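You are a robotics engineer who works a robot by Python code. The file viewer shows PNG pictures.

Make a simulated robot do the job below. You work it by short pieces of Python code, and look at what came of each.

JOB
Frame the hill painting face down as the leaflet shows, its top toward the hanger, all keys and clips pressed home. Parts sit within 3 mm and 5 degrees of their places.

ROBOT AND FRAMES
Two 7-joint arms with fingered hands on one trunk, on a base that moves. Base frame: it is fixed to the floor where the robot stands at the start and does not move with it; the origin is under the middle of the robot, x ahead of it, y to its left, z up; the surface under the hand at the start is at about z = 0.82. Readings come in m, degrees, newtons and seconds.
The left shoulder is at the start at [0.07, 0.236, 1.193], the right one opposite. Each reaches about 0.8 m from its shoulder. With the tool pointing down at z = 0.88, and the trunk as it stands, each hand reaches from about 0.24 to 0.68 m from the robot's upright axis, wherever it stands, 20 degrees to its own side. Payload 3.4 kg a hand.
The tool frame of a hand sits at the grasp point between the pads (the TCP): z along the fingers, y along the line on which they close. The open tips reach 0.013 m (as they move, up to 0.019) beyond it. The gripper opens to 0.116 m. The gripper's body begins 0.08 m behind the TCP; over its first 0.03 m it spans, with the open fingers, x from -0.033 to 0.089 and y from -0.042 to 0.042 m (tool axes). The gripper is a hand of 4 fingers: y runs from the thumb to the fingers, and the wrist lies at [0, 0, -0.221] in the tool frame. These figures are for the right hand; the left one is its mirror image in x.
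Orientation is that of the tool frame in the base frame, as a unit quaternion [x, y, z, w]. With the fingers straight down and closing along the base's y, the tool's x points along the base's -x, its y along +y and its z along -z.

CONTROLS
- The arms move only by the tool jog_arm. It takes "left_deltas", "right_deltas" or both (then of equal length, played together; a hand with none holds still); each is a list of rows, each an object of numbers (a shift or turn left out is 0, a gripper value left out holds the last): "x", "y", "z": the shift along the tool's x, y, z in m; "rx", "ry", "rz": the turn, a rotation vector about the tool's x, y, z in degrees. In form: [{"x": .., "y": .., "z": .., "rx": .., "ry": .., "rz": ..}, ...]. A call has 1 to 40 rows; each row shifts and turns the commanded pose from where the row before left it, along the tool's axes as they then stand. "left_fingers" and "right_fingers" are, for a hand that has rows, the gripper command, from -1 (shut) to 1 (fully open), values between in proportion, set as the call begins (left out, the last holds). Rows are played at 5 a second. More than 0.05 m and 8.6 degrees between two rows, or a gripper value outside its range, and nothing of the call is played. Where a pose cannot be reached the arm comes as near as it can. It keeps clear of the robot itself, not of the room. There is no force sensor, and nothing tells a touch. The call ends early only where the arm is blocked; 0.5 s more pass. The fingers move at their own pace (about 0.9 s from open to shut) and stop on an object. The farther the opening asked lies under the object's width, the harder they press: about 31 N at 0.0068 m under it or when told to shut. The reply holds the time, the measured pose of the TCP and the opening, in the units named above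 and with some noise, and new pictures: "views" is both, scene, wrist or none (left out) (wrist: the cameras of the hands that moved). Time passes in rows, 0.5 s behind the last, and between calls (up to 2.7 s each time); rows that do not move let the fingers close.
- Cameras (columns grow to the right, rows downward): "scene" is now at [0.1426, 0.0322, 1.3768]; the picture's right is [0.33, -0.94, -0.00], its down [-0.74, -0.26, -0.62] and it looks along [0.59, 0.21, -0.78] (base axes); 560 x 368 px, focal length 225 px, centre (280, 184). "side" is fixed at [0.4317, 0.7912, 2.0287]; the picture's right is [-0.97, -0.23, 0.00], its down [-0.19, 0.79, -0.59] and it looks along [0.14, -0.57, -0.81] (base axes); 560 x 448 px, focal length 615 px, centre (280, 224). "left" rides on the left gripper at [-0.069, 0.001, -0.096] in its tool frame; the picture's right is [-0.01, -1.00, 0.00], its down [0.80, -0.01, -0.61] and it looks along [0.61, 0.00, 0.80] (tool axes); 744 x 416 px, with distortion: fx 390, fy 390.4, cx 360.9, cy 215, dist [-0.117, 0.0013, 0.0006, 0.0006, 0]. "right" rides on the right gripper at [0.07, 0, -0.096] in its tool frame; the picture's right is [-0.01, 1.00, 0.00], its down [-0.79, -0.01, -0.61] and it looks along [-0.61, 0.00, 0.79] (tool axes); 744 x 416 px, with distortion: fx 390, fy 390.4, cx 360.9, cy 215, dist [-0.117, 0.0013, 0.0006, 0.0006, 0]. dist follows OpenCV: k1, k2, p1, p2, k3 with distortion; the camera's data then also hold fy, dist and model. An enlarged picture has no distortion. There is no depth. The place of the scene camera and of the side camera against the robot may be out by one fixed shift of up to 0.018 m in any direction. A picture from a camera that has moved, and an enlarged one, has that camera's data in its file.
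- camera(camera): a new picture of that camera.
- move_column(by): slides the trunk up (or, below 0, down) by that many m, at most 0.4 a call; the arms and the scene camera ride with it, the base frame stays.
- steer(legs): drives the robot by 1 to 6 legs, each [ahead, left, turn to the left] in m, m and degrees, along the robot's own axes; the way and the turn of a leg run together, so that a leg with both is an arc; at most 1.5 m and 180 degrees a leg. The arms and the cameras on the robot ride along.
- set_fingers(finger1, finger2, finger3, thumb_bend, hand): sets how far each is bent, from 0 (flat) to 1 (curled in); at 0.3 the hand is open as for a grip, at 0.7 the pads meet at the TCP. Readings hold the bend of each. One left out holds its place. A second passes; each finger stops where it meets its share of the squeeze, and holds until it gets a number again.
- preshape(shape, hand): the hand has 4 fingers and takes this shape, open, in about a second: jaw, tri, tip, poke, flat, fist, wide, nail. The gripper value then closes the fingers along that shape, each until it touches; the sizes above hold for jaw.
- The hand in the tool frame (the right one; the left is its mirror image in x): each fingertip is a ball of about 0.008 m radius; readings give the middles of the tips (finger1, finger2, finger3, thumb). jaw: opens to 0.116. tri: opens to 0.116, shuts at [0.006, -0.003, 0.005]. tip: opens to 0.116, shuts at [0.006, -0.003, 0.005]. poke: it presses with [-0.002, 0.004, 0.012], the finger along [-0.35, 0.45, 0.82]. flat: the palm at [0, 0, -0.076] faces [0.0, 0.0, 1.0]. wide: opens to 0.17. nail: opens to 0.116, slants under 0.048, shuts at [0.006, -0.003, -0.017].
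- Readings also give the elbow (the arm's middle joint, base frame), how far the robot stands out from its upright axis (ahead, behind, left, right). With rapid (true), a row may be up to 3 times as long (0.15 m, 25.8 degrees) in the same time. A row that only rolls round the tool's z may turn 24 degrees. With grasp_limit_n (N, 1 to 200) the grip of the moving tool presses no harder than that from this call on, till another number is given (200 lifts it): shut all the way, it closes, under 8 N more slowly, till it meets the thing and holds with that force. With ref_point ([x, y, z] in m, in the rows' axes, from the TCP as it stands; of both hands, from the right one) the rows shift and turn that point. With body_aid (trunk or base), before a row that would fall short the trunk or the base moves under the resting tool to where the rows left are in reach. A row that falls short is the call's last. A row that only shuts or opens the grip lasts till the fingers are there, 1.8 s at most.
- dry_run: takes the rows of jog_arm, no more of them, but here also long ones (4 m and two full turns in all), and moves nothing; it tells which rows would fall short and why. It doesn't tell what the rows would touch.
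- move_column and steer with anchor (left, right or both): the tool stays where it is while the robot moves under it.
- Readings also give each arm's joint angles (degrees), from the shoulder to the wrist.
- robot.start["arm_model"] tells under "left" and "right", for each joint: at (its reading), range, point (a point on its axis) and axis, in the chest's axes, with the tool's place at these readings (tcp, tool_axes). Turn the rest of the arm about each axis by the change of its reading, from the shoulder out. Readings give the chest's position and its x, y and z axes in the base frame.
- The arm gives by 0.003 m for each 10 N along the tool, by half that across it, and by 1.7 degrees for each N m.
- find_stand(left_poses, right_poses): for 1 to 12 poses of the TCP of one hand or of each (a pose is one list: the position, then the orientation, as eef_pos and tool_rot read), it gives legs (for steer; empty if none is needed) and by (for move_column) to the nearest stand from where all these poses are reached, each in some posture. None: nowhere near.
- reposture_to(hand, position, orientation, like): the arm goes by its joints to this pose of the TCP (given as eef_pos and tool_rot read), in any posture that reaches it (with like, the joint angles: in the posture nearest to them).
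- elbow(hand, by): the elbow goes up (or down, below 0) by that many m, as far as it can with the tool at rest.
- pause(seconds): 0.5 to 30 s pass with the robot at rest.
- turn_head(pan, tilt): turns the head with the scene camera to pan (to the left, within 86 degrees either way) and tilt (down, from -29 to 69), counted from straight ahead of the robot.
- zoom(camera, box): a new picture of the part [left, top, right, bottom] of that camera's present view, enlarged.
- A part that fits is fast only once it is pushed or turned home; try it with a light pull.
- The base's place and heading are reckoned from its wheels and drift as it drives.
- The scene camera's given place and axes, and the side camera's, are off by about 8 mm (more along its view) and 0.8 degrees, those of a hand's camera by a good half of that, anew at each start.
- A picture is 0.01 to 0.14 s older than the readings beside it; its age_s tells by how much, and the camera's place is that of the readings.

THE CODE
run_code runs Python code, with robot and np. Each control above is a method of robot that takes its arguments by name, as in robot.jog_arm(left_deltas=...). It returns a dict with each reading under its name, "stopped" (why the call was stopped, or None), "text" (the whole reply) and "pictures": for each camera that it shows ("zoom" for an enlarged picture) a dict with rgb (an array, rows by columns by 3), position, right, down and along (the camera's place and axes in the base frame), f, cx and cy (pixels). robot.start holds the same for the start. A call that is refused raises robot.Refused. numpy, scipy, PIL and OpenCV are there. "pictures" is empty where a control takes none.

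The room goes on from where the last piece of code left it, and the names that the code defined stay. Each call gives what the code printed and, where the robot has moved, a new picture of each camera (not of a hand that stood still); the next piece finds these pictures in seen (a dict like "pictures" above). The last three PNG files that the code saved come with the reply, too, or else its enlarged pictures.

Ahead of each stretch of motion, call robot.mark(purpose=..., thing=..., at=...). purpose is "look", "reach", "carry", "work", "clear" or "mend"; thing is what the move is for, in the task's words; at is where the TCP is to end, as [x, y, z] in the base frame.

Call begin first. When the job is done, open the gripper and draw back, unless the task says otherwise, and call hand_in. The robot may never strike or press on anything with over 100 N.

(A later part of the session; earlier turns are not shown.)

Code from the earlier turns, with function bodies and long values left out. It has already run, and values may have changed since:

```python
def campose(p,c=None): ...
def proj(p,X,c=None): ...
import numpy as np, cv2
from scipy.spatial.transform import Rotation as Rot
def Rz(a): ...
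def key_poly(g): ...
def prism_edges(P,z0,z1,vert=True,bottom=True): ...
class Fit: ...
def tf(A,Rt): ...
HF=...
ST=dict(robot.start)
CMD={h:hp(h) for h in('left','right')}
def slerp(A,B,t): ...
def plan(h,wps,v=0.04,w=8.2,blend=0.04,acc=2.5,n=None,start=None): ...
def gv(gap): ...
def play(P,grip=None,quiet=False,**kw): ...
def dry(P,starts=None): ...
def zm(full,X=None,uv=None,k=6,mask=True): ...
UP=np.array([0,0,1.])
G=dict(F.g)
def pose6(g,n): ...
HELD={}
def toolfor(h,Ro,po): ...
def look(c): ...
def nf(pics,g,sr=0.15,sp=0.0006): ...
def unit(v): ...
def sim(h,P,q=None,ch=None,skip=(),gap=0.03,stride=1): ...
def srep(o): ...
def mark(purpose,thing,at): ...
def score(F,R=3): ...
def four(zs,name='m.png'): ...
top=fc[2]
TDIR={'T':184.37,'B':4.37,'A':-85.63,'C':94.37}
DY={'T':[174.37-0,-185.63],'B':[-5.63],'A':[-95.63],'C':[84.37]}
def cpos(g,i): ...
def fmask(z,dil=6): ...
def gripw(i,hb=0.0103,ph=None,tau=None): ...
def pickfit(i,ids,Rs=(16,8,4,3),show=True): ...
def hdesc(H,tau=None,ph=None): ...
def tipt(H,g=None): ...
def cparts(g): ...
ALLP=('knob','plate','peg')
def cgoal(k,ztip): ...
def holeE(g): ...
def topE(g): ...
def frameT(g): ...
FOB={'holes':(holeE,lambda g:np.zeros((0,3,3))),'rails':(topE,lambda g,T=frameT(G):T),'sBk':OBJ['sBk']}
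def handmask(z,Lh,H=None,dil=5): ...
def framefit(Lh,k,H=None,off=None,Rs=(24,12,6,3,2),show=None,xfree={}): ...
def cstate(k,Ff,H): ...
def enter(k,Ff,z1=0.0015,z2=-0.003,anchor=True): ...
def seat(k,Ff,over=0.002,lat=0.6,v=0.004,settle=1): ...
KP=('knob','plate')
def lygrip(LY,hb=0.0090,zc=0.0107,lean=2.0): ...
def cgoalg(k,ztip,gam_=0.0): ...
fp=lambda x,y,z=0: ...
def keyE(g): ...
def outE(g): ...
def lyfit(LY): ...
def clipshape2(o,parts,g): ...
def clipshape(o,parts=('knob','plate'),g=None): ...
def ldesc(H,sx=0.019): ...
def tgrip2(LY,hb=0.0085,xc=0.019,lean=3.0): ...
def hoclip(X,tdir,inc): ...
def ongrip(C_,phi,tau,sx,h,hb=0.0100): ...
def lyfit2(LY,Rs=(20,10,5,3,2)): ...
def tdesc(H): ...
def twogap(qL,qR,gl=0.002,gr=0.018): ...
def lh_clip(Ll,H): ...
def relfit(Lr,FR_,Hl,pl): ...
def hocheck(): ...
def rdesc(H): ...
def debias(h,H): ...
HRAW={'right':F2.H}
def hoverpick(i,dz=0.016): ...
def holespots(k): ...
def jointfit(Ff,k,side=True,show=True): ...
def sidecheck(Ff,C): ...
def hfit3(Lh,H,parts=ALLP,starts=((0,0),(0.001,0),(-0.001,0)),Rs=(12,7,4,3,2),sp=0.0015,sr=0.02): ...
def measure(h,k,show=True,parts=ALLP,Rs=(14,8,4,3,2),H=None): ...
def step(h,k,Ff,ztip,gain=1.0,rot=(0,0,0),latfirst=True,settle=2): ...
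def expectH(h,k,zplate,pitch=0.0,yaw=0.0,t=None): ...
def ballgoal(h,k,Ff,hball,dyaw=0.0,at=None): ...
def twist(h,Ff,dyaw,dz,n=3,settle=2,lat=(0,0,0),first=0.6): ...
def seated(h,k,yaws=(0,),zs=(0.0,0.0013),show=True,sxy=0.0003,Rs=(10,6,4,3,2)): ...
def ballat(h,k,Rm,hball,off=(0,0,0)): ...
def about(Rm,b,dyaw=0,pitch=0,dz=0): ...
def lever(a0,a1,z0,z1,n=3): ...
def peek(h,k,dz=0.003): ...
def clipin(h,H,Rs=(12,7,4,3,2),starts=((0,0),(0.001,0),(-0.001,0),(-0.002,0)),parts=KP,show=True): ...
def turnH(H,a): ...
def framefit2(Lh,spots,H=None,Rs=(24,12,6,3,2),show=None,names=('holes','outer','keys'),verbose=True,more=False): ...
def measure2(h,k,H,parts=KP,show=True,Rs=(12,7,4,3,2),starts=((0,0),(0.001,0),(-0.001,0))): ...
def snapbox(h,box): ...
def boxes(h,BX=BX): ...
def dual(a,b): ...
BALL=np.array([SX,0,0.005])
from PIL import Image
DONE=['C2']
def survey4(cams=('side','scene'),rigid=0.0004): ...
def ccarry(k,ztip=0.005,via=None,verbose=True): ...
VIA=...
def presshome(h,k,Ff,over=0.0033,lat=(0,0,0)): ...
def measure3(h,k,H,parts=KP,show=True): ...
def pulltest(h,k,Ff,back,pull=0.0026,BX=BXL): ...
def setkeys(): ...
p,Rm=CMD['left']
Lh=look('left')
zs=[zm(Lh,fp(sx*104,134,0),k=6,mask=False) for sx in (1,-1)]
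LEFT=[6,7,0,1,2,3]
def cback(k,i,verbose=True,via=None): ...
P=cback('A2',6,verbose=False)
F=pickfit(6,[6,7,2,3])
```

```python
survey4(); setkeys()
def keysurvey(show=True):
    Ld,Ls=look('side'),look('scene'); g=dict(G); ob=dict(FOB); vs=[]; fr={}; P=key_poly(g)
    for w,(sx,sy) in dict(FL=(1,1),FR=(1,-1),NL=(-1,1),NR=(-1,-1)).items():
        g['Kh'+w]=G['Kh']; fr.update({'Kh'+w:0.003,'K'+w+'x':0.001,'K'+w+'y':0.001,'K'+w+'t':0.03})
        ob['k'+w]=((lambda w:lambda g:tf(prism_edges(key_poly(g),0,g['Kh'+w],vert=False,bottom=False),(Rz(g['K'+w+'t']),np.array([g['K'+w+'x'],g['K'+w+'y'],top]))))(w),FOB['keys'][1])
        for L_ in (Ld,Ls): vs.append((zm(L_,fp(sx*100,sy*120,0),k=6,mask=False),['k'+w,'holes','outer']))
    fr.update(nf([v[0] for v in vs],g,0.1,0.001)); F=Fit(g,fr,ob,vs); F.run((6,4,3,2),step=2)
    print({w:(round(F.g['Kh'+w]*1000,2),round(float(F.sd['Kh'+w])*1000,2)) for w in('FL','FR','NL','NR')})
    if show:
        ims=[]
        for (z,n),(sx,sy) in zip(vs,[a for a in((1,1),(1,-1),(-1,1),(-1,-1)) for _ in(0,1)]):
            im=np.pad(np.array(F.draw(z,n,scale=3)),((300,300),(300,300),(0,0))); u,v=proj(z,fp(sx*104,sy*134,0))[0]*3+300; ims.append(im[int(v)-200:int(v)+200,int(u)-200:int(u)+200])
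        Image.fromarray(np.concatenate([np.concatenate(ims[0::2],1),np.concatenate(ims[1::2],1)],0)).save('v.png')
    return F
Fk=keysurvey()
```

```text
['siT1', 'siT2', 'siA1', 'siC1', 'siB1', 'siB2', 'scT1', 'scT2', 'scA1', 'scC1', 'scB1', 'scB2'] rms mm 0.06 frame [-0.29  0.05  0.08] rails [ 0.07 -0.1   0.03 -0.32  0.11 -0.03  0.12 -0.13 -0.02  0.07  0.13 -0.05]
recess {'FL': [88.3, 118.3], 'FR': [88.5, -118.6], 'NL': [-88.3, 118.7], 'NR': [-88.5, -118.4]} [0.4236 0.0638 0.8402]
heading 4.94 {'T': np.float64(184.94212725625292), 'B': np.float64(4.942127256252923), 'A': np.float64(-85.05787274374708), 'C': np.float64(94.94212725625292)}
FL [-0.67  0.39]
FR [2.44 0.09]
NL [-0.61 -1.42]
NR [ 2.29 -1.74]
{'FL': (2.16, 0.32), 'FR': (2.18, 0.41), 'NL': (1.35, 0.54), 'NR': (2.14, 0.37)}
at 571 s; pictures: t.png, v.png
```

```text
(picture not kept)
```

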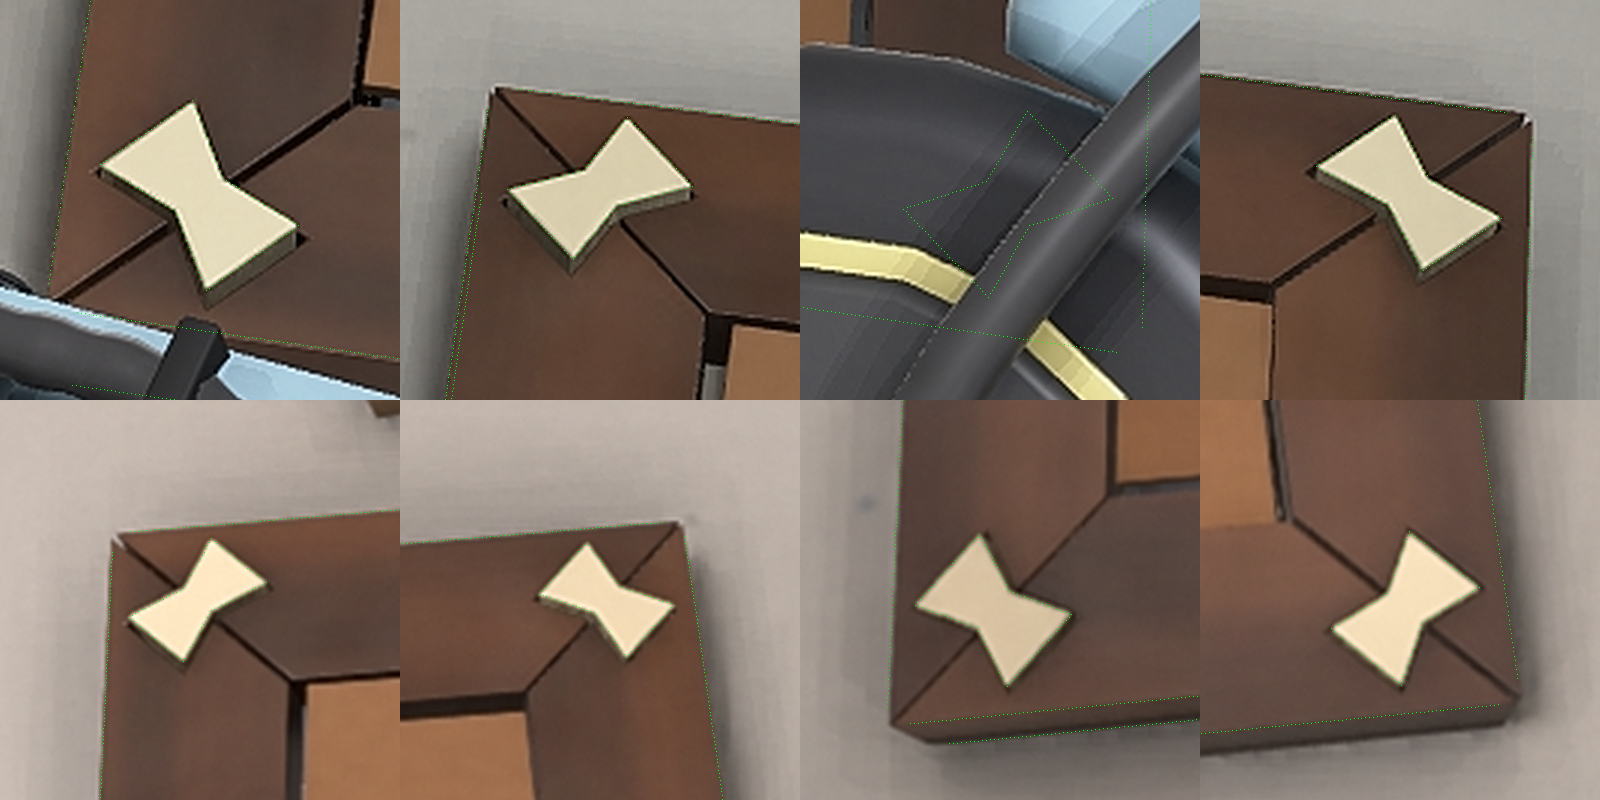

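```python
for w in('FL','FR','NR'):
    for a in 'xyt': G['K'+w+a]=Fk.g['K'+w+a]
G['Kh']=0.0021; G0=dict(G)
def pickdown(i,F,ids,hb=0.0088):
    CMD['left']=(F.t,F.Rt); w=gripw(i,hb=hb); pl,Rl=CMD['left']; mark('reach','next clip',w[0])
    P=[(pl+(w[0]-pl)*[min(1,2*t),min(1,2*t),t],slerp(Rl,w[1],min(1,2*t))) for t in (0.3,0.65,0.9,1.0)]
    play({'left':P+[P[-1]]},quiet=True); F2=pickfit(i,ids,show=False); R_,p_=cpos(G,i); H=(F2.Rt.T@R_,F2.Rt.T@(p_-F2.t)); Fc=clipin('left',H,starts=((0,0),(0.0007,0),(-0.0007,0)),Rs=(8,5,3,2)); return F2,Fc
def pinchclip(i,F2,Fc,hb=0.0088):
    pl,Rl=CMD['left']; R_,p_=cpos(F2.g,i); d=(p_+UP*hb)-(F2.t+F2.Rt@BALL); a=unit(Rl[:,0]*[1,1,0]); d=a*(d@a)*0.8+np.cross(a,UP)*(d@np.cross(a,UP))*0.5+UP*d[2]*0.8; q=(pl+d,Rl); print('corr',(d*1000).round(2))
    if abs(d@a)>0.0006 or abs(d[2])>0.0006: play({'left':[q]},quiet=True)
    play({'left':[q,q,q]},{'left':-1},quiet=True,grasp_limit_n=7); print(ST['left_fingertips'],ST['time_s'])
    Fc=clipin('left',(Fc.H[0],Fc.H[1]-Rl.T@d),starts=((0,0),(0.001,0),(-0.001,0))); HELD['left']=Fc.Hd; HRAW['left']=Fc.H; return Fc
F2,Fc=pickdown(6,F,[6,7,2])
```

```text
true-cmd [-1.38 -2.01  1.52] [ 0.11 -0.07 -0.18] true-read [-3.71 -0.14  0.77] ball-knob x,y,h [-1.    2.16 10.31] [(87, 0.68), (104, 0.47), (13, 0.67)]
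ball in clip [-1.66 -1.94 10.71] raw [-1.66 -1.94 10.71] clip rpy in world [-1.9  0.6  9.3] [102, 86, 68]
at 572 s; pictures: scene, left, side, t.png, m.png
```

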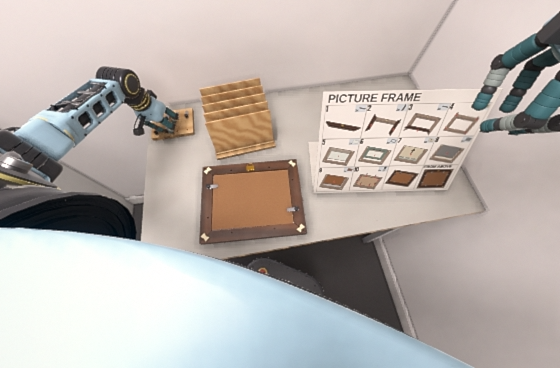

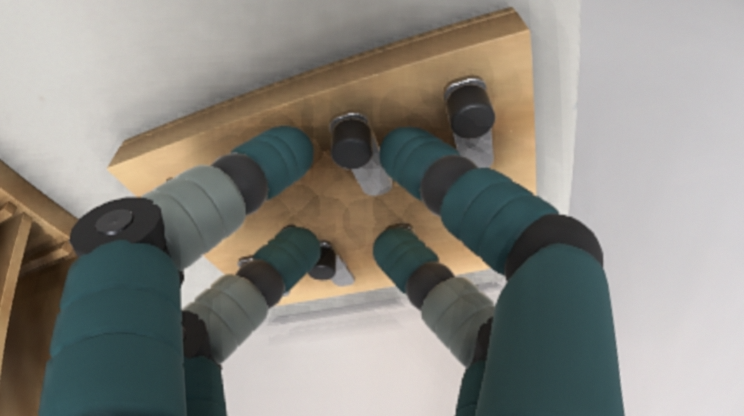

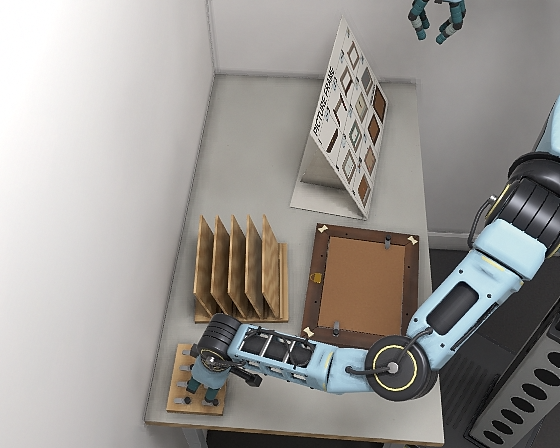

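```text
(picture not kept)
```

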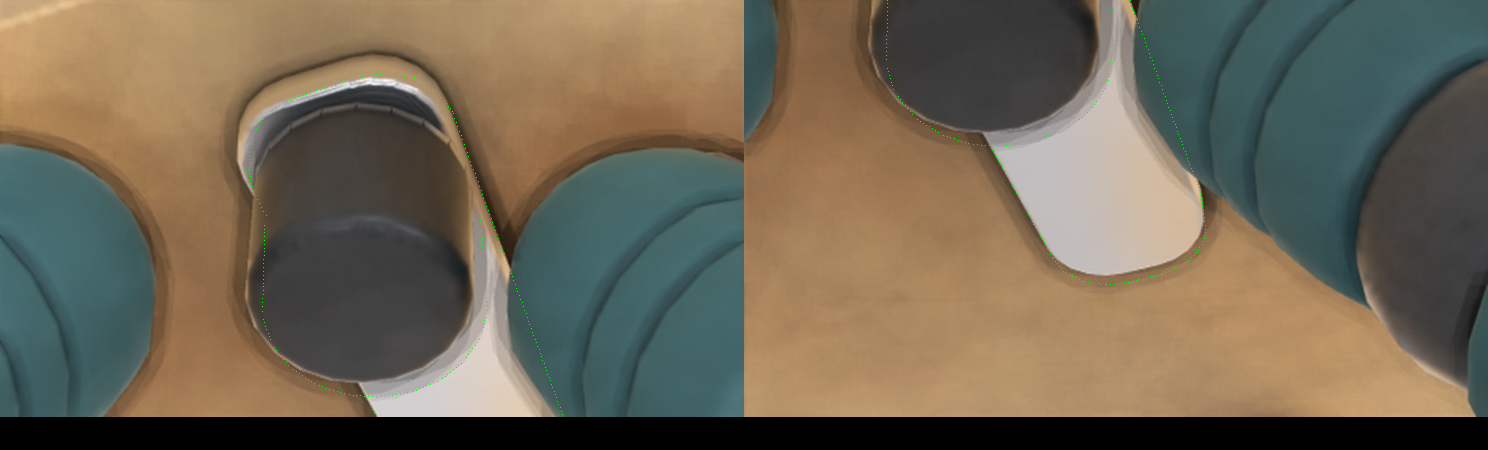

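```python
def hfit3(Lh,H,parts=ALLP,starts=((0,0),(0.001,0),(-0.001,0)),Rs=(12,7,4,3,2),sp=0.0015,sr=0.02):
    R0,p0=Lh['Rt']@H[0],Lh['tcp']+Lh['Rt']@H[1]; o=campose(Lh)[0]; out=[]
    zs=[fmask(zm(Lh,p0+R0@c,k=5.5,mask=False),dil=4) for c in([0.0,0,0.002],[0.021,0,0.002])]
    sh=clipshape(R0.T@(o-p0),parts); ob={'H':(lambda g:tf(sh[0](g),pose6(g,'H')),lambda g:tf(sh[1](g),pose6(g,'H')))}; rt_,dn=campose(Lh)[1][:,0],campose(Lh)[1][:,1]
    for d,e in starts:
        gg=dict(G); p1=p0+(dn*d+rt_*e)*0.7; gg.update(HR0=R0,Hrx=0.,Hry=0.,Hrz=0.,Hpx=p1[0],Hpy=p1[1],Hpz=p1[2])
        F=Fit(gg,{'Hrx':sr,'Hry':sr,'Hrz':sr,'Hpx':sp,'Hpy':sp,'Hpz':sp},ob,[(z,['H']) for z in zs],prior=dict(Hpx=p0[0],Hpy=p0[1],Hpz=p0[2])); F.run(Rs,step=5); F.sc=score(F); Ro,po=pose6(F.g,'H')
        F.z,F.z2=zs; F.H=(Lh['Rt'].T@Ro,Lh['Rt'].T@(po-Lh['tcp'])); out.append(F)
    out.sort(key=lambda F:-F.sc); out[0].all=out; return out[0]
GRID=[(a*0.0011,b*0.0011) for a in(0,-1,1) for b in(0,-1,1)]
R_,p_=cpos(G,6); H=(F2.Rt.T@R_,F2.Rt.T@(p_-F2.t)); import time; t0=time.time(); Fc=clipin('left',H,starts=GRID,Rs=(8,5,3,2)); print(time.time()-t0)
```

```text
ball in clip [-0.11 -1.55 10.49] raw [-0.11 -1.55 10.49] clip rpy in world [-0.1  0.1  9.9] [146, 104, 86, 85, 61, 54, 54, 51, 50]
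6.860220909118652
at 572 s; pictures: t.png, m.png
```

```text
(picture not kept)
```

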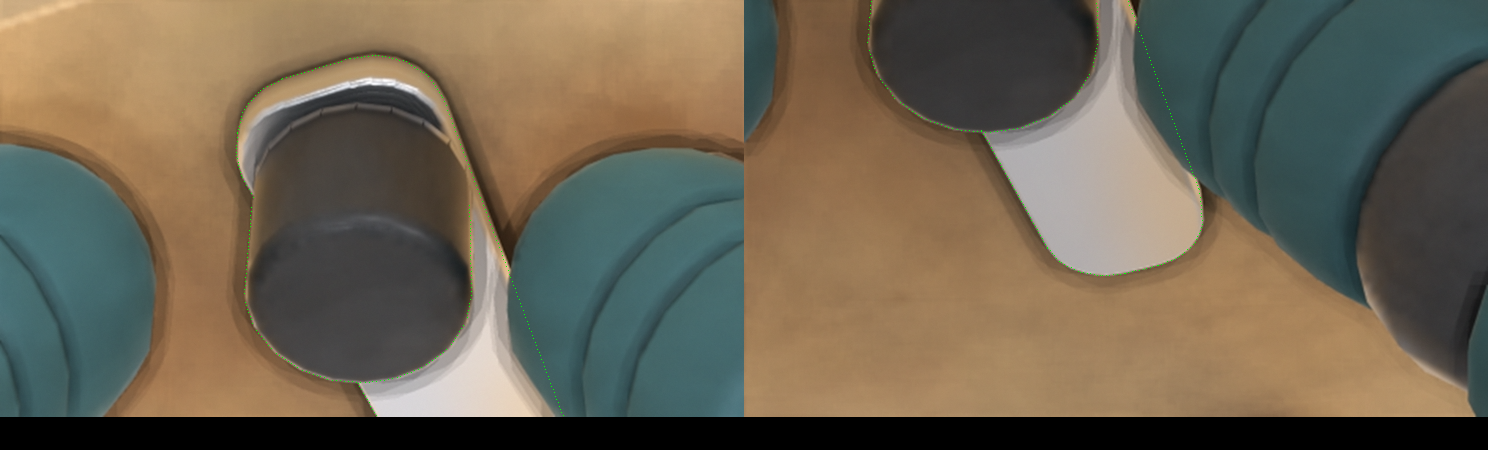

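```python
def ballerr(Fc,hb=0.0088):
    """offset of the pair's middle from its place on the knob, in the base frame"""
    Rm=CMD['left'][1]; return Rm@(BALL-(Fc.Hd[1]+Fc.Hd[0][:,2]*hb))
def pinchclip(Fc,hb=0.0088,gain=0.8):
    pl,Rl=CMD['left']; d=-ballerr(Fc,hb)*gain; a=unit(Rl[:,0]*[1,1,0]); q=(pl+d,Rl); print('corr',(d*1000).round(2)); H=(Fc.H[0],Fc.H[1]-Rl.T@d)
    if abs(d@a)>0.0006 or abs(d[2])>0.0006 or np.linalg.norm(d)>0.001:
        play({'left':[q]},quiet=True); Fc=clipin('left',H,starts=GRID,Rs=(8,5,3,2),show=False); e=ballerr(Fc,hb); H=Fc.H
        if abs(e@a)>0.0009 or abs(e[2])>0.0009: print('still off',(e*1000).round(2)); return Fc
    play({'left':[q,q,q]},{'left':-1},quiet=True,grasp_limit_n=7); print(ST['left_fingertips'],ST['time_s'])
    Fc=clipin('left',H,starts=GRID); HELD['left']=Fc.Hd; HRAW['left']=Fc.H; return Fc
Fc=pinchclip(Fc)
```

```text
corr [-0.13  1.23 -1.35]
ball in clip [ 0.35 -1.14  8.76] raw [ 0.35 -1.14  8.76] clip rpy in world [-0.9  0.   9.7] [180, 166, 112, 92, 92, 90, 89, 61, 52]
[[-0.0199, 0.0113, 0.0043], [0.0193, 0.0055, 0.0038], [0.0196, -0.0051, 0.0043], [-0.0196, -0.0103, 0.0044]] 574.1
ball in clip [-0.57  1.15  9.2 ] raw [-0.57  1.15  9.2 ] clip rpy in world [ 1.1  0.1 10.2] [92, 56, 52, 45, 44, 40, 13, 13, 10]
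at 574 s; pictures: scene, left, side, t.png, m.png
```

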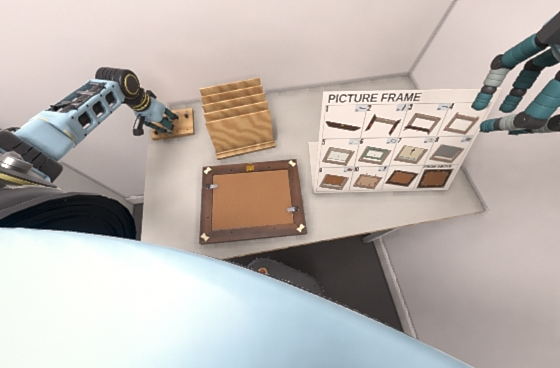

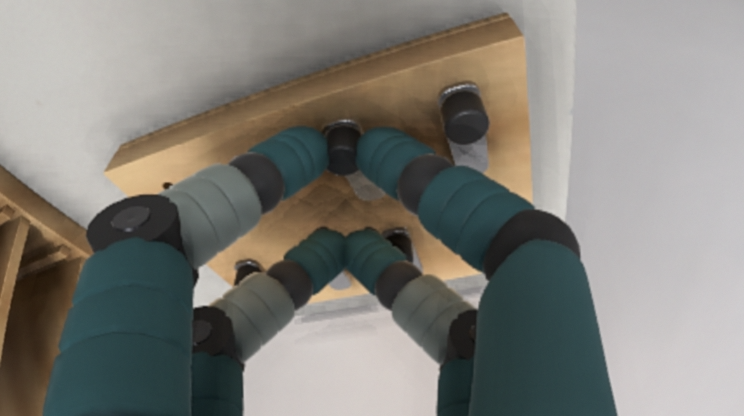

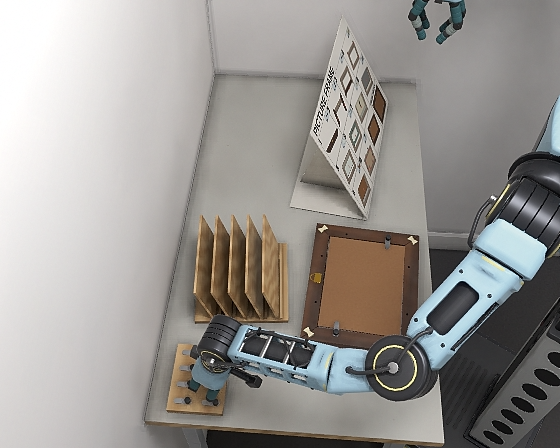

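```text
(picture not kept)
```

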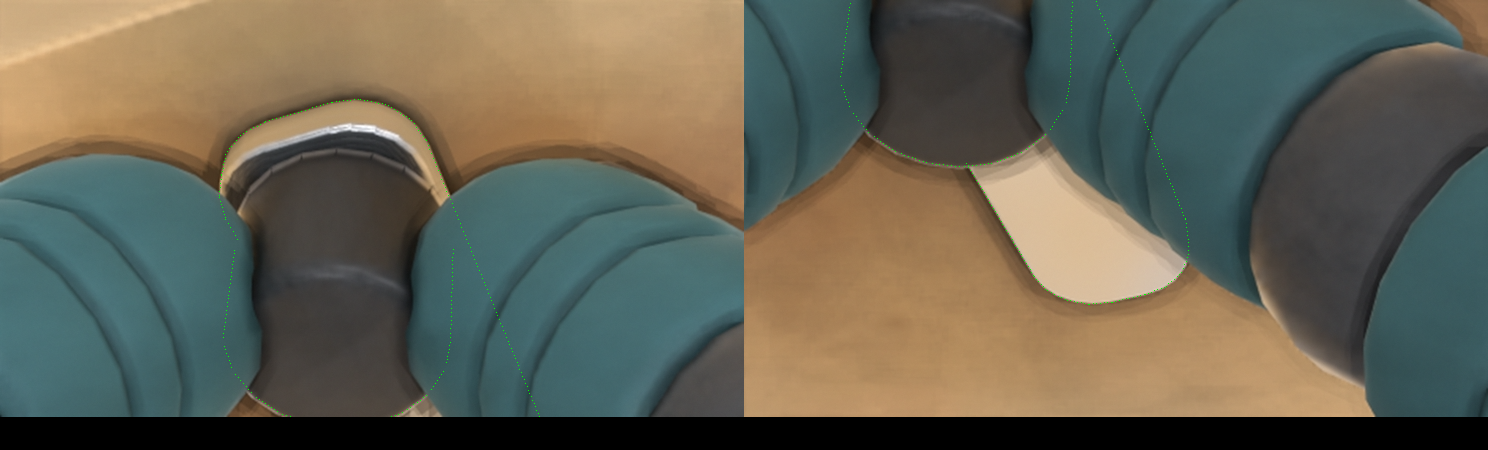

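```python
def ccarry(k,ztip=0.005,via=None,verbose=True,hov=0.022):
    p,Rm=CMD['left']; w=toolfor('left',*cgoal(k,ztip)); dy=DY[k[0]][0]
    def rot(t): return Rz(np.radians(dy)*t)@slerp(Rm,Rz(-np.radians(dy))@w[1],t)
    via=via or VIA[k]; p1=p+UP*0.016
    W=[(p1+UP*0.012,Rm,0.012)]+[(np.array(x),rot(t)) for x,t in via]+[(w[0]+UP*hov,w[1],0.018),w]
    P=[(p+UP*0.005,Rm),(p1,Rm)]+plan('left',W,v=0.045,w=8.4,blend=0.05,start=(p1,Rm))
    o=sim('left',P,gap=0.008); s=dry({'left':P[:40]}); print(k,len(P),srep(o),s,'lowest tip off the ends',round(min((p_+R_@tipt(HELD['left']))[2] for p_,R_ in P[3:-3]),4)); ccarry.ok=(s=='every row is in reach')
    return P
VIA['A1']=[((0.56,0.29,0.897),0.4)]
P=ccarry('A1',0.004)
if ccarry.ok:
    mark('carry','third clip to its hole on the left rail',P[-1][0]); play({'left':P+[P[-1]]},quiet=True); print(ST['left_fingertips'],ST['time_s'])
    Ff=measure2('left','A1',HRAW['left'],parts=ALLP,starts=GRID)
```

```text
A1 17 ({'e': 0.0, 'lim': 0.25, 'dP': 0.066, 'dGl': 0.069, 'dBk': 0.074, 'wall': 0.078, 'table': 0.055}, [-50.0, 78.0, -6.0, 134.0, 48.0, -50.0, -125.0]) every row is in reach lowest tip off the ends 0.8557
[[-0.0184, 0.0126, 0.0055], [0.019, 0.0074, 0.0043], [0.0193, -0.0063, 0.0036], [-0.0187, -0.0103, 0.0043]] 578.3
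left true-cmd [-1.88 -1.67  0.48] [0.2 0.  0.1] true-read [-2.7  -1.23  0.17] [0.09 0.1  0.19]  sc [100, 100, 93, 89, 89, 88, 88, 67, 64, 63]
  tip (in,side,up) [ 1.67 -2.39  3.71] plate [ 1.82 -2.34 12.77] rpy [-0.33  0.92 -1.44] | ball in clip [-1.11  1.36 10.03] fit [116, 116, 116, 116, 94, 83, 60, 53, 39]
at 578 s; pictures: scene, left, side, t.png, m.png
```

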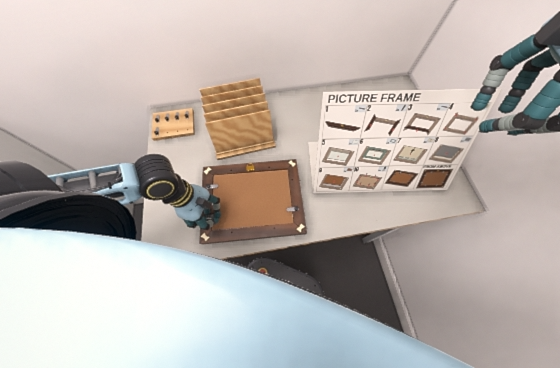

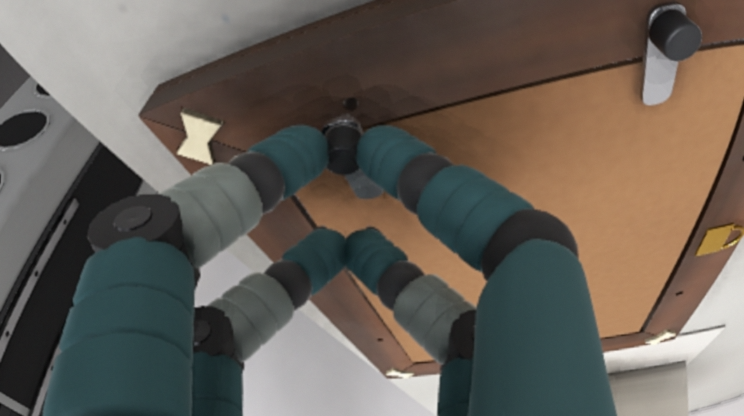

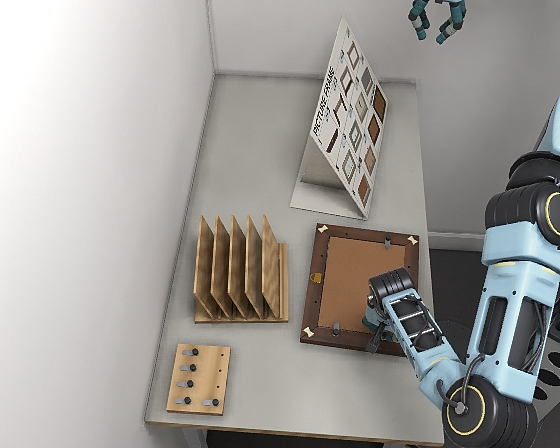

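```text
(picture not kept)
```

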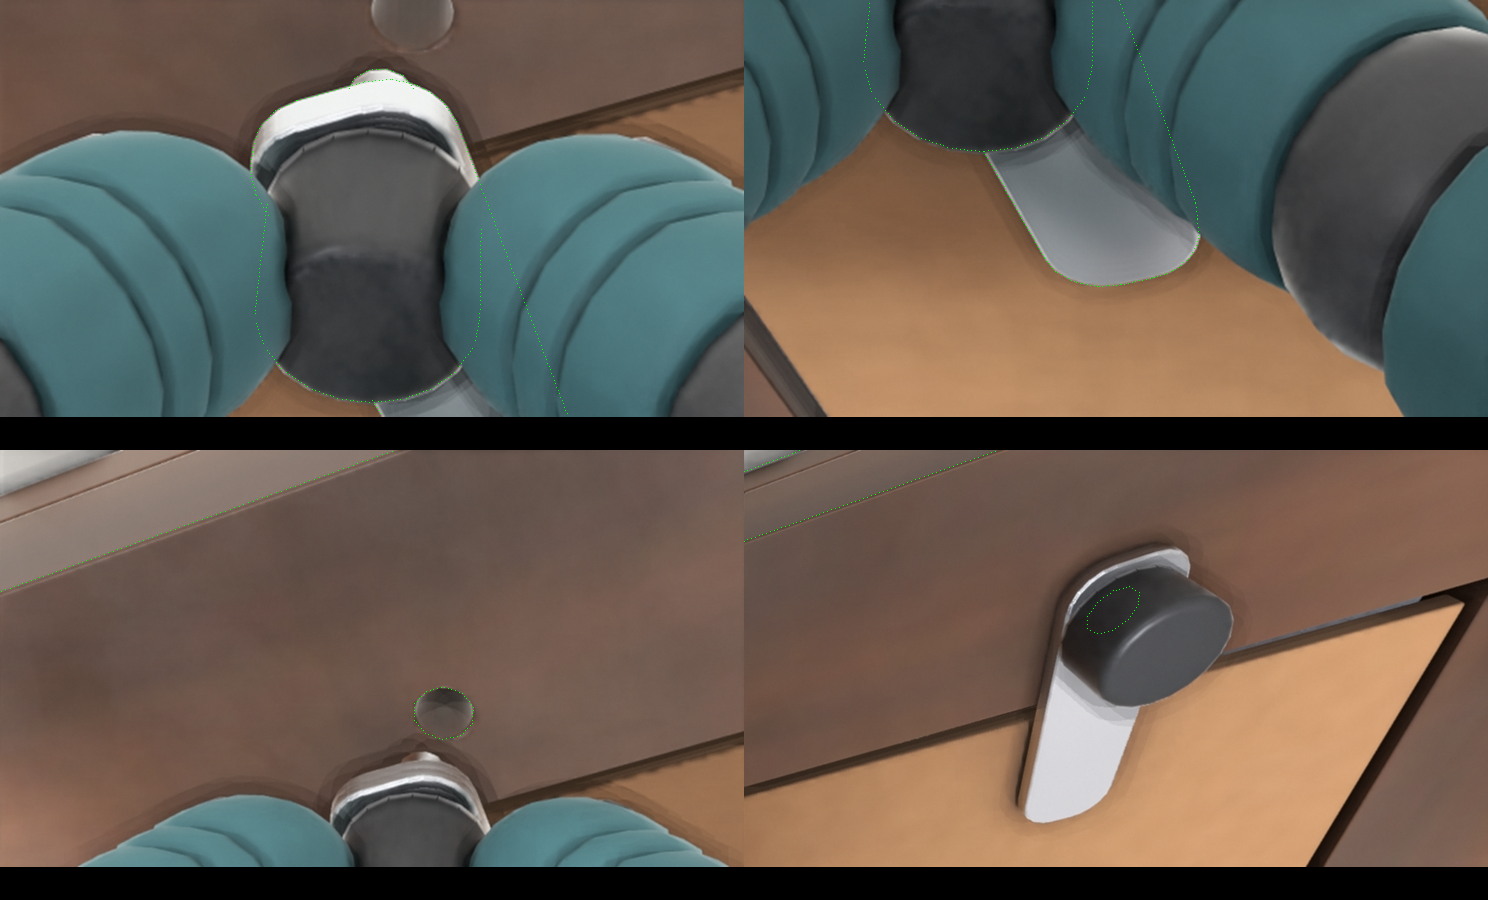

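```python
E=FOB['holes'][0](G); print(E.shape)
HOLES0=FOB['holes']
def holesfree(g):
    E=HOLES0[0](g); m=np.ones(len(E),bool)
    for k in DONE: m&=np.linalg.norm(E.mean(1)-HF[k](G),axis=1)>0.006
    return E[m]
FOB['holes']=(holesfree,HOLES0[1])
def measure3(h,k,H,parts=KP,show=True,starts=((0,0),(0.0006,0),(-0.0006,0)),Rs=(8,5,3,2)):
    Lh=look(h); Fh=hfit3(Lh,H,parts=parts,Rs=Rs,starts=starts); HRAW[h]=Fh.H; Ff=framefit2(Lh,holespots(k),Fh.H,Rs=(20,10,5,3,2),verbose=False,more=True); Ff.H=debias(h,Fh.H); Ff.Fh=Fh; Ff.h=h
    Ro,po=Ff.Rt@Ff.H[0],Ff.t+Ff.Rt@Ff.H[1]; Rg=Rz(np.radians(TDIR[k[0]])); Ff.tip=Rg.T@(po-Ro[:,2]*G['cGl']-HF[k](G))*1000; Ff.C=(Ro,po); Ff.rpy=np.degrees(Rot.from_matrix(Rg.T@Ro).as_rotvec()); Ff.plate=Rg.T@(po-HF[k](G))*1000
    print('  tip (in,side,up)',Ff.tip.round(2),'plate',Ff.plate.round(2),'rpy',Ff.rpy.round(2),'| ball in clip',(Ff.H[0].T@(BALL-Ff.H[1])*1000).round(2),'fit',[round(f_.sc) for f_ in Fh.all])
    if show: four([np.array(Fh.draw(z_,['H'],scale=1)) for z_ in(Fh.z,Fh.z2)]+[np.array(Ff.draw(z_,['holes','outer','keys'],scale=1)) for z_,_ in Ff.vs[0:4:3]])
    return Ff
Ff2=Ff; Ff=measure3('left','A1',HRAW['left'],parts=ALLP)
```

```text
(80, 2, 3)
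left true-cmd [-1.81 -1.59  0.62] [ 0.16 -0.04  0.22] true-read [-2.62 -1.15  0.31] [0.05 0.05 0.32]  sc [215, 215, 215, 214, 214, 214, 214, 214, 179, 40]
  tip (in,side,up) [ 1.56 -2.32  3.89] plate [ 1.72 -2.27 12.96] rpy [-0.29  0.97 -1.33] | ball in clip [-1.1   1.35  9.97] fit [120, 120, 120]
at 578 s; pictures: t.png, m.png
```

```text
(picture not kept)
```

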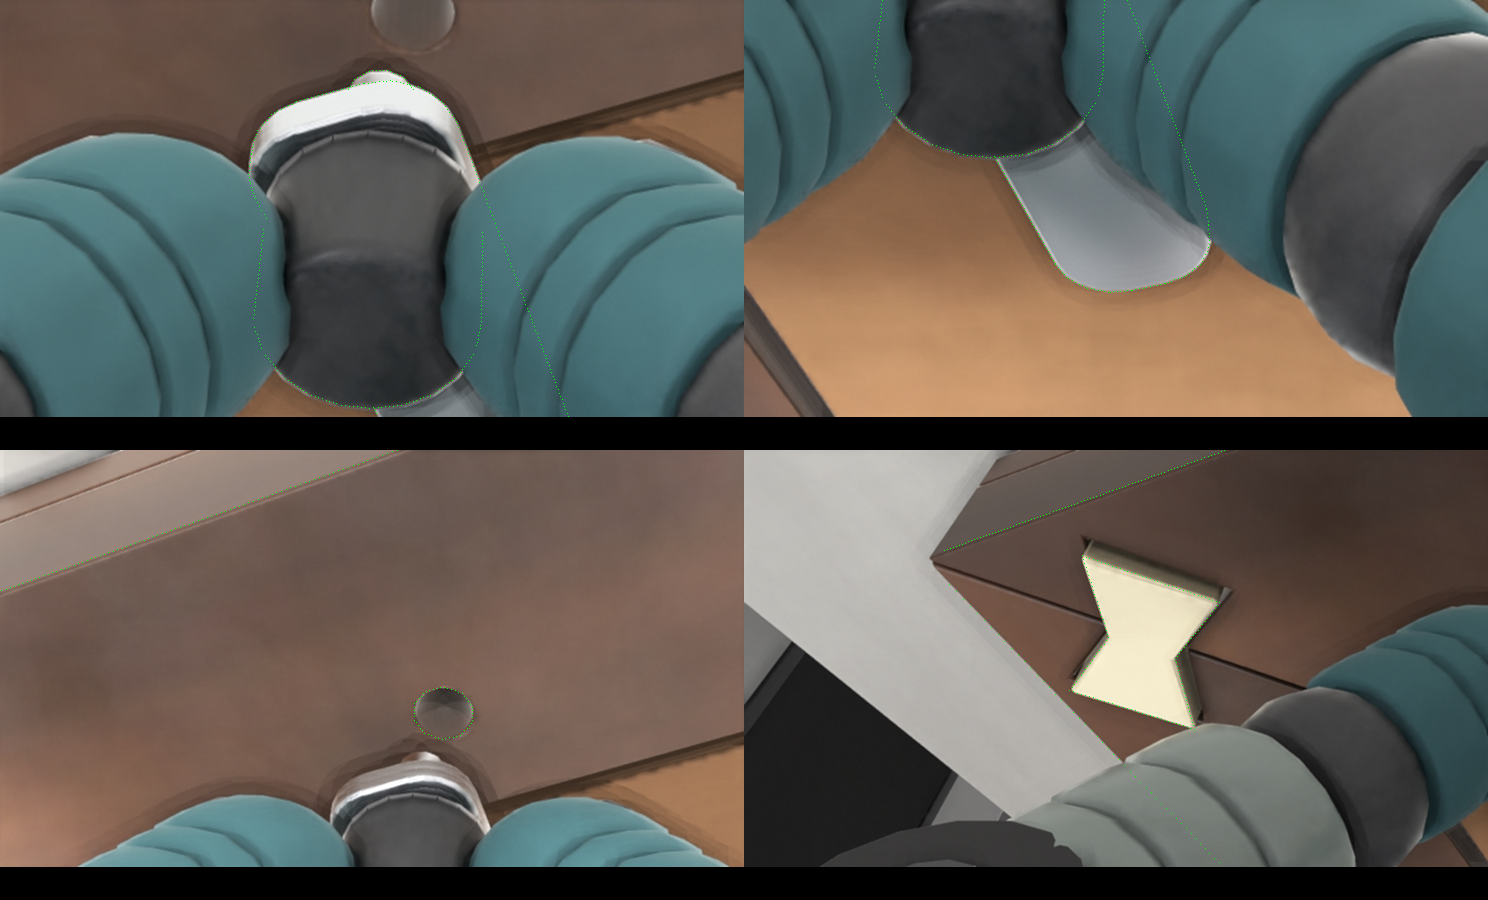

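```python
step('left','A1',Ff,0.0012,gain=0.85,rot=(0,0,1),settle=0)
Ff=measure3('left','A1',HRAW['left'],parts=ALLP,starts=GRID[:1]+GRID[3:4]+GRID[6:7])
```

```text
step [1.85 1.49 0.  ] -2.69 [[-0.0184, 0.0126, 0.0055], [0.019, 0.0074, 0.0043], [0.0193, -0.0063, 0.0036], [-0.0187, -0.0103, 0.0043]] 580.0
left true-cmd [-1.28 -1.91  2.28] [ 0.16 -0.    0.03] true-read [-2.9  -1.69  0.28] [ 0.   -0.05  0.07]  sc [215, 215, 215, 215, 215, 215, 181, 181, 38, 19]
  tip (in,side,up) [ 0.5  -0.13  2.84] plate [ 0.71  0.09 11.91] rpy [-1.4   1.38 -0.52] | ball in clip [-1.13  1.31 10.01] fit [123, 87, 38]
at 580 s; pictures: scene, side, t.png, m.png
```

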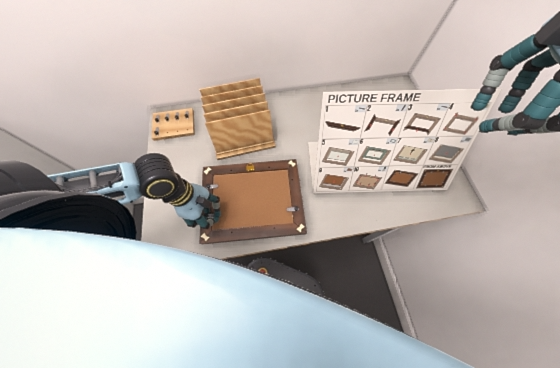

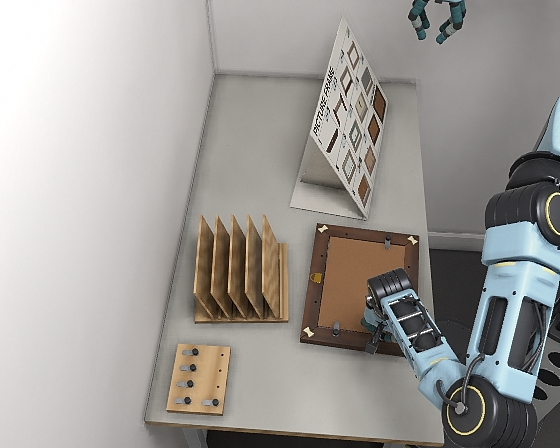

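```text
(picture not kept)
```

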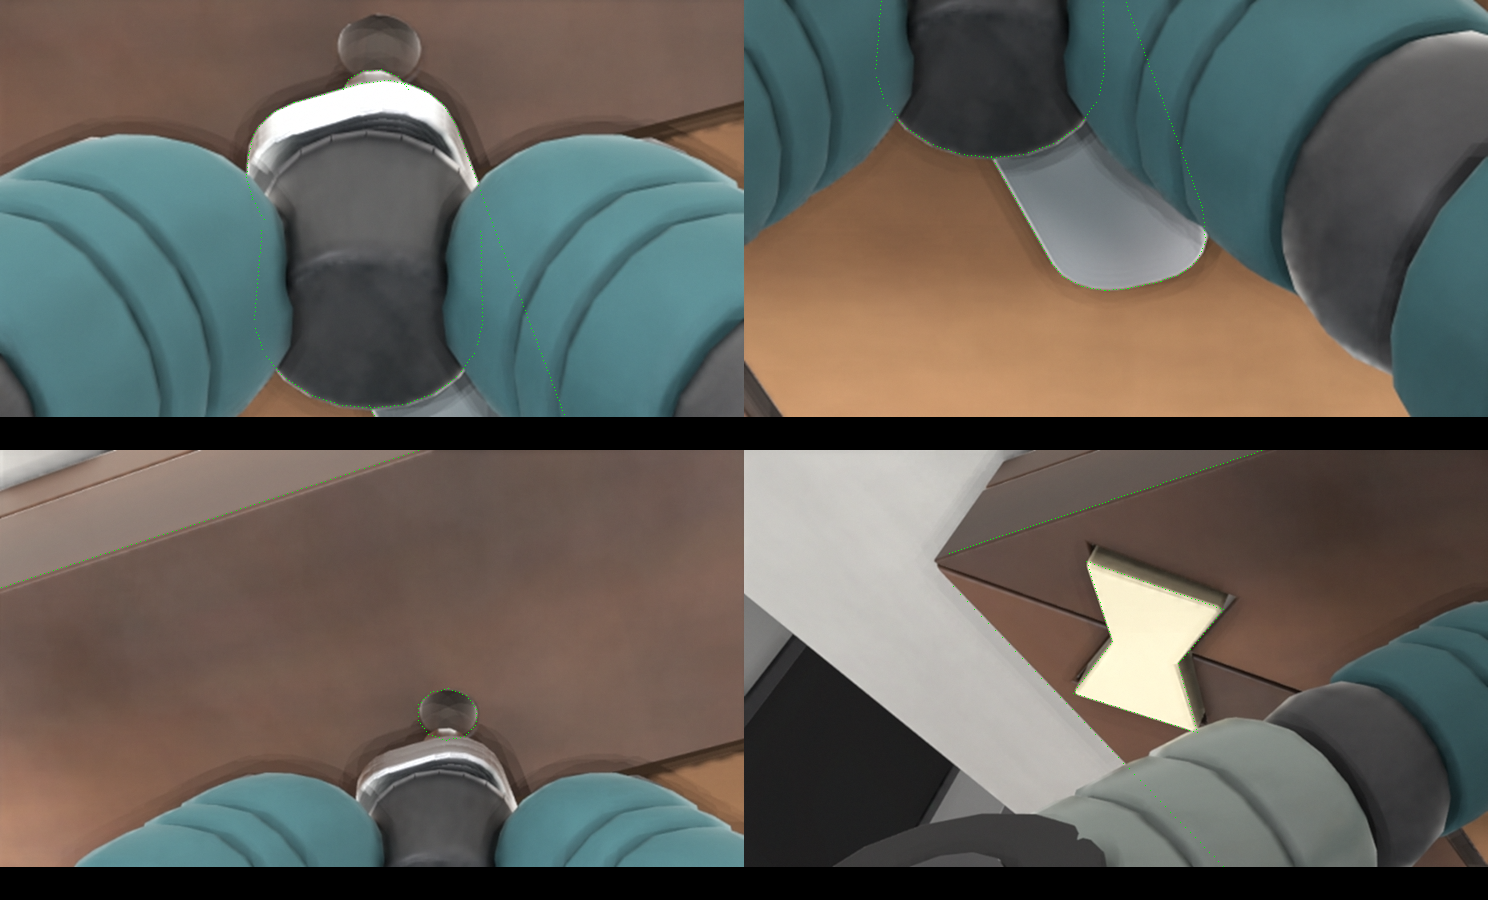

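```python
step('left','A1',Ff,-0.0012,gain=0.8,settle=0)
Ff=measure3('left','A1',HRAW['left'],parts=KP)
```

```text
step [0.07 0.4  0.  ] -4.04 [[-0.0184, 0.0126, 0.0055], [0.019, 0.0074, 0.0043], [0.0193, -0.0063, 0.0036], [-0.0187, -0.0103, 0.0043]] 581.2
left true-cmd [-0.89 -1.43  1.34] [ 0.18  0.09 -0.01] true-read [-4.24 -0.57  0.6 ] [0.02 0.04 0.03]  sc [186, 185, 185, 184, 174, 173, 173, 173, 173, 38]
  tip (in,side,up) [-0.32  0.31 -2.1 ] plate [-0.13  0.58  6.96] rpy [-1.73  1.24 -0.52] | ball in clip [-1.11  1.29  9.99] fit [115, 115, 114]
at 581 s; pictures: scene, left, side, t.png, m.png
```

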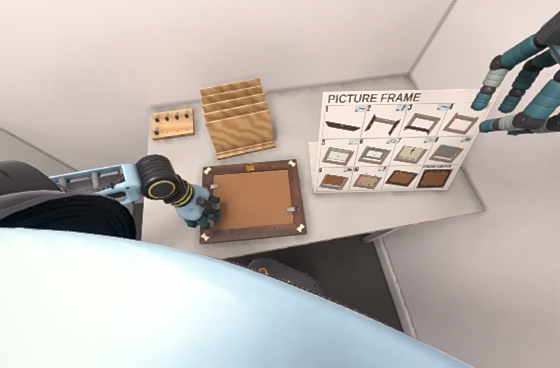

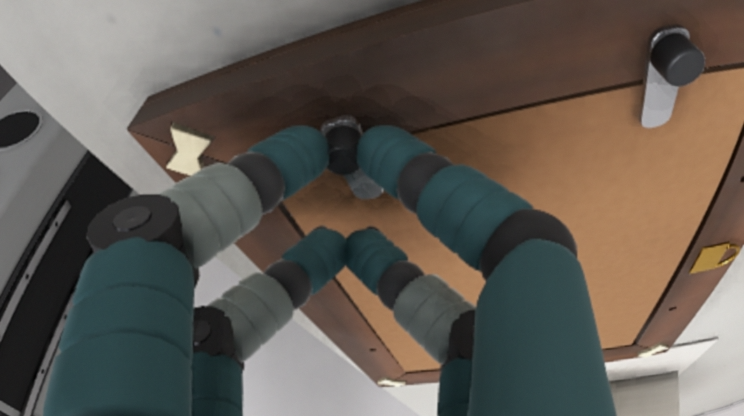

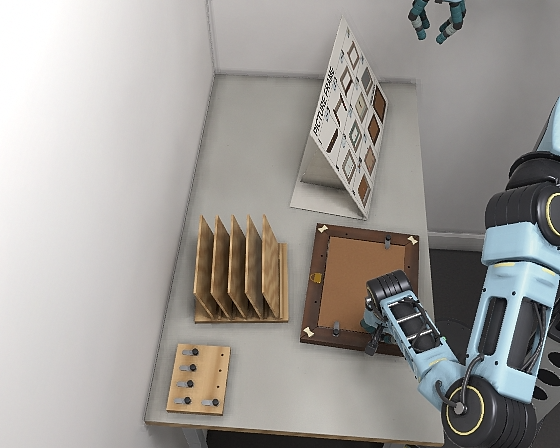

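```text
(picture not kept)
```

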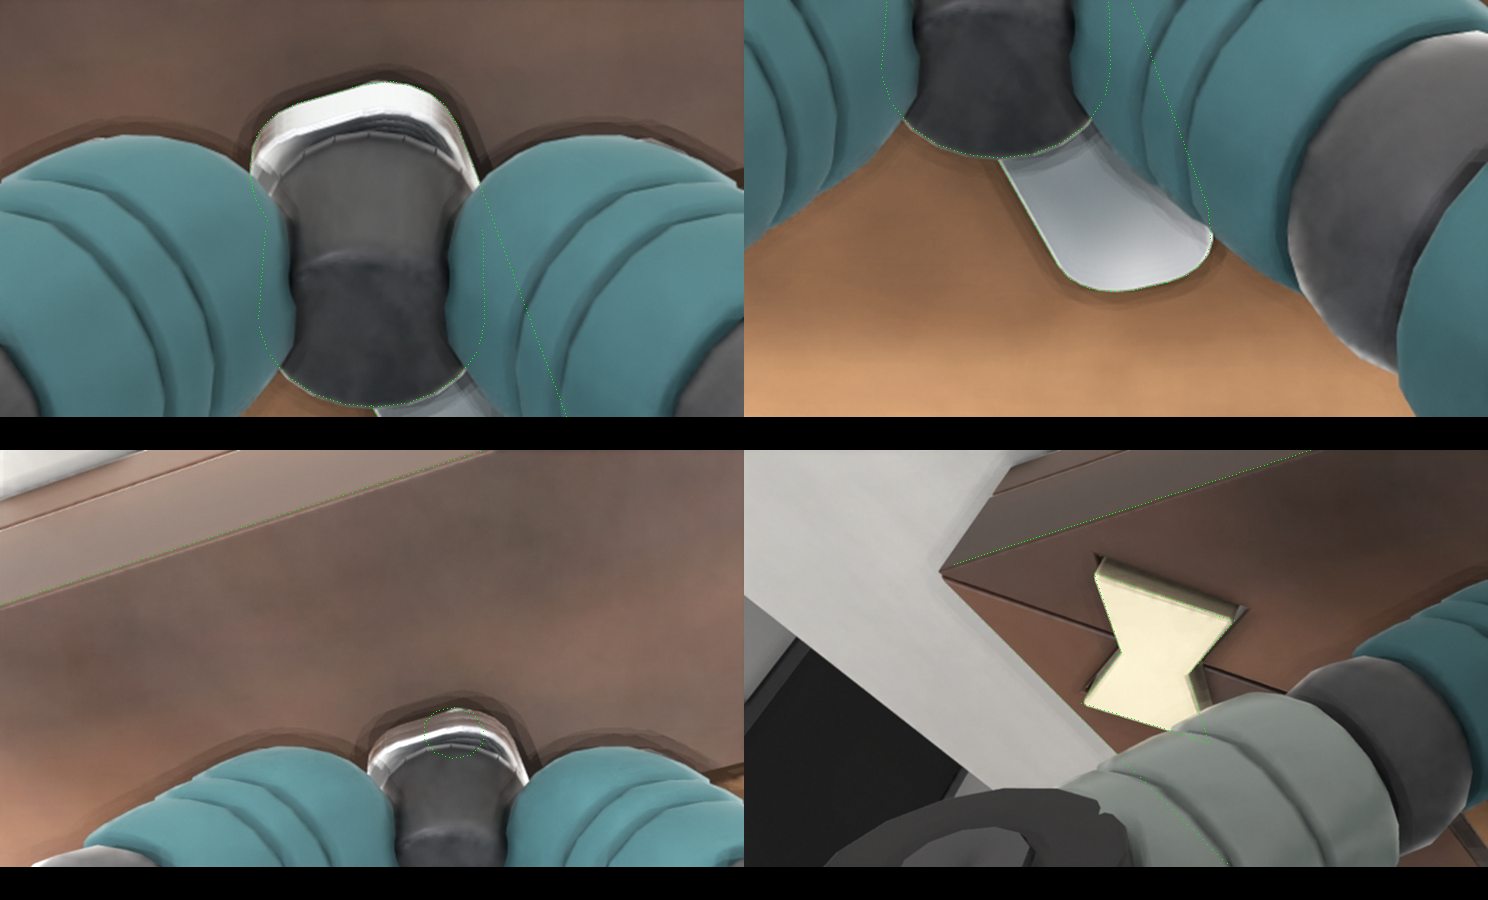

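```python
def latof(k,Ff,gain=0.6): return -Rz(np.radians(TDIR[k[0]]))@((Ff.tip+Ff.plate)/2*[1,1,0])/1000*gain
presshome('left','A1',Ff,over=0.0033,lat=latof('A1',Ff))
Ff=measure3('left','A1',HRAW['left'],starts=GRID)
```

```text
pressed [[-0.0184, 0.0126, 0.0055], [0.0185, 0.0063, 0.0036], [0.0188, -0.0048, 0.0039], [-0.0193, -0.0102, 0.0033]] 582.8 give [-0.5 -1.   3.6]
left true-cmd [-0.69 -1.84  3.87] [ 0.49 -0.2  -0.09] true-read [-3.57  0.05 -0.43] [ 0.1  -0.12  0.1 ]  sc [184, 184, 184, 184, 183, 175, 175, 43, 33, 26]
  tip (in,side,up) [ 0.21  0.12 -8.98] plate [0.22 0.21 0.09] rpy [-0.58  0.03 -0.61] | ball in clip [-0.73  1.85  9.24] fit [101, 101, 89, 69, 47, 44, 23, 16, 12]
at 583 s; pictures: scene, left, side, t.png, m.png
```

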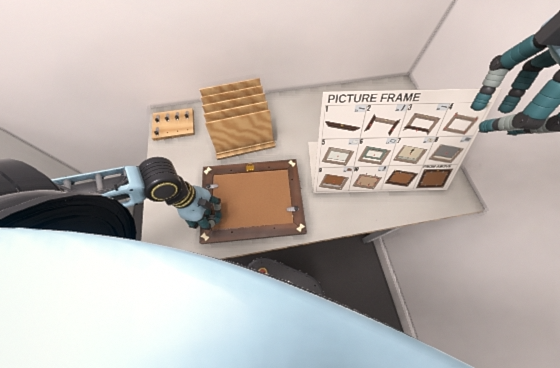

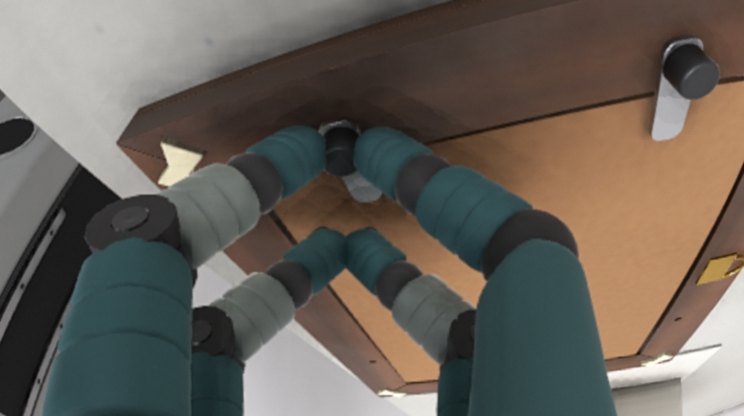

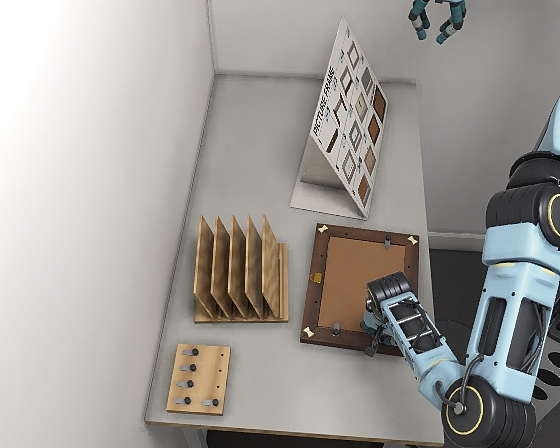

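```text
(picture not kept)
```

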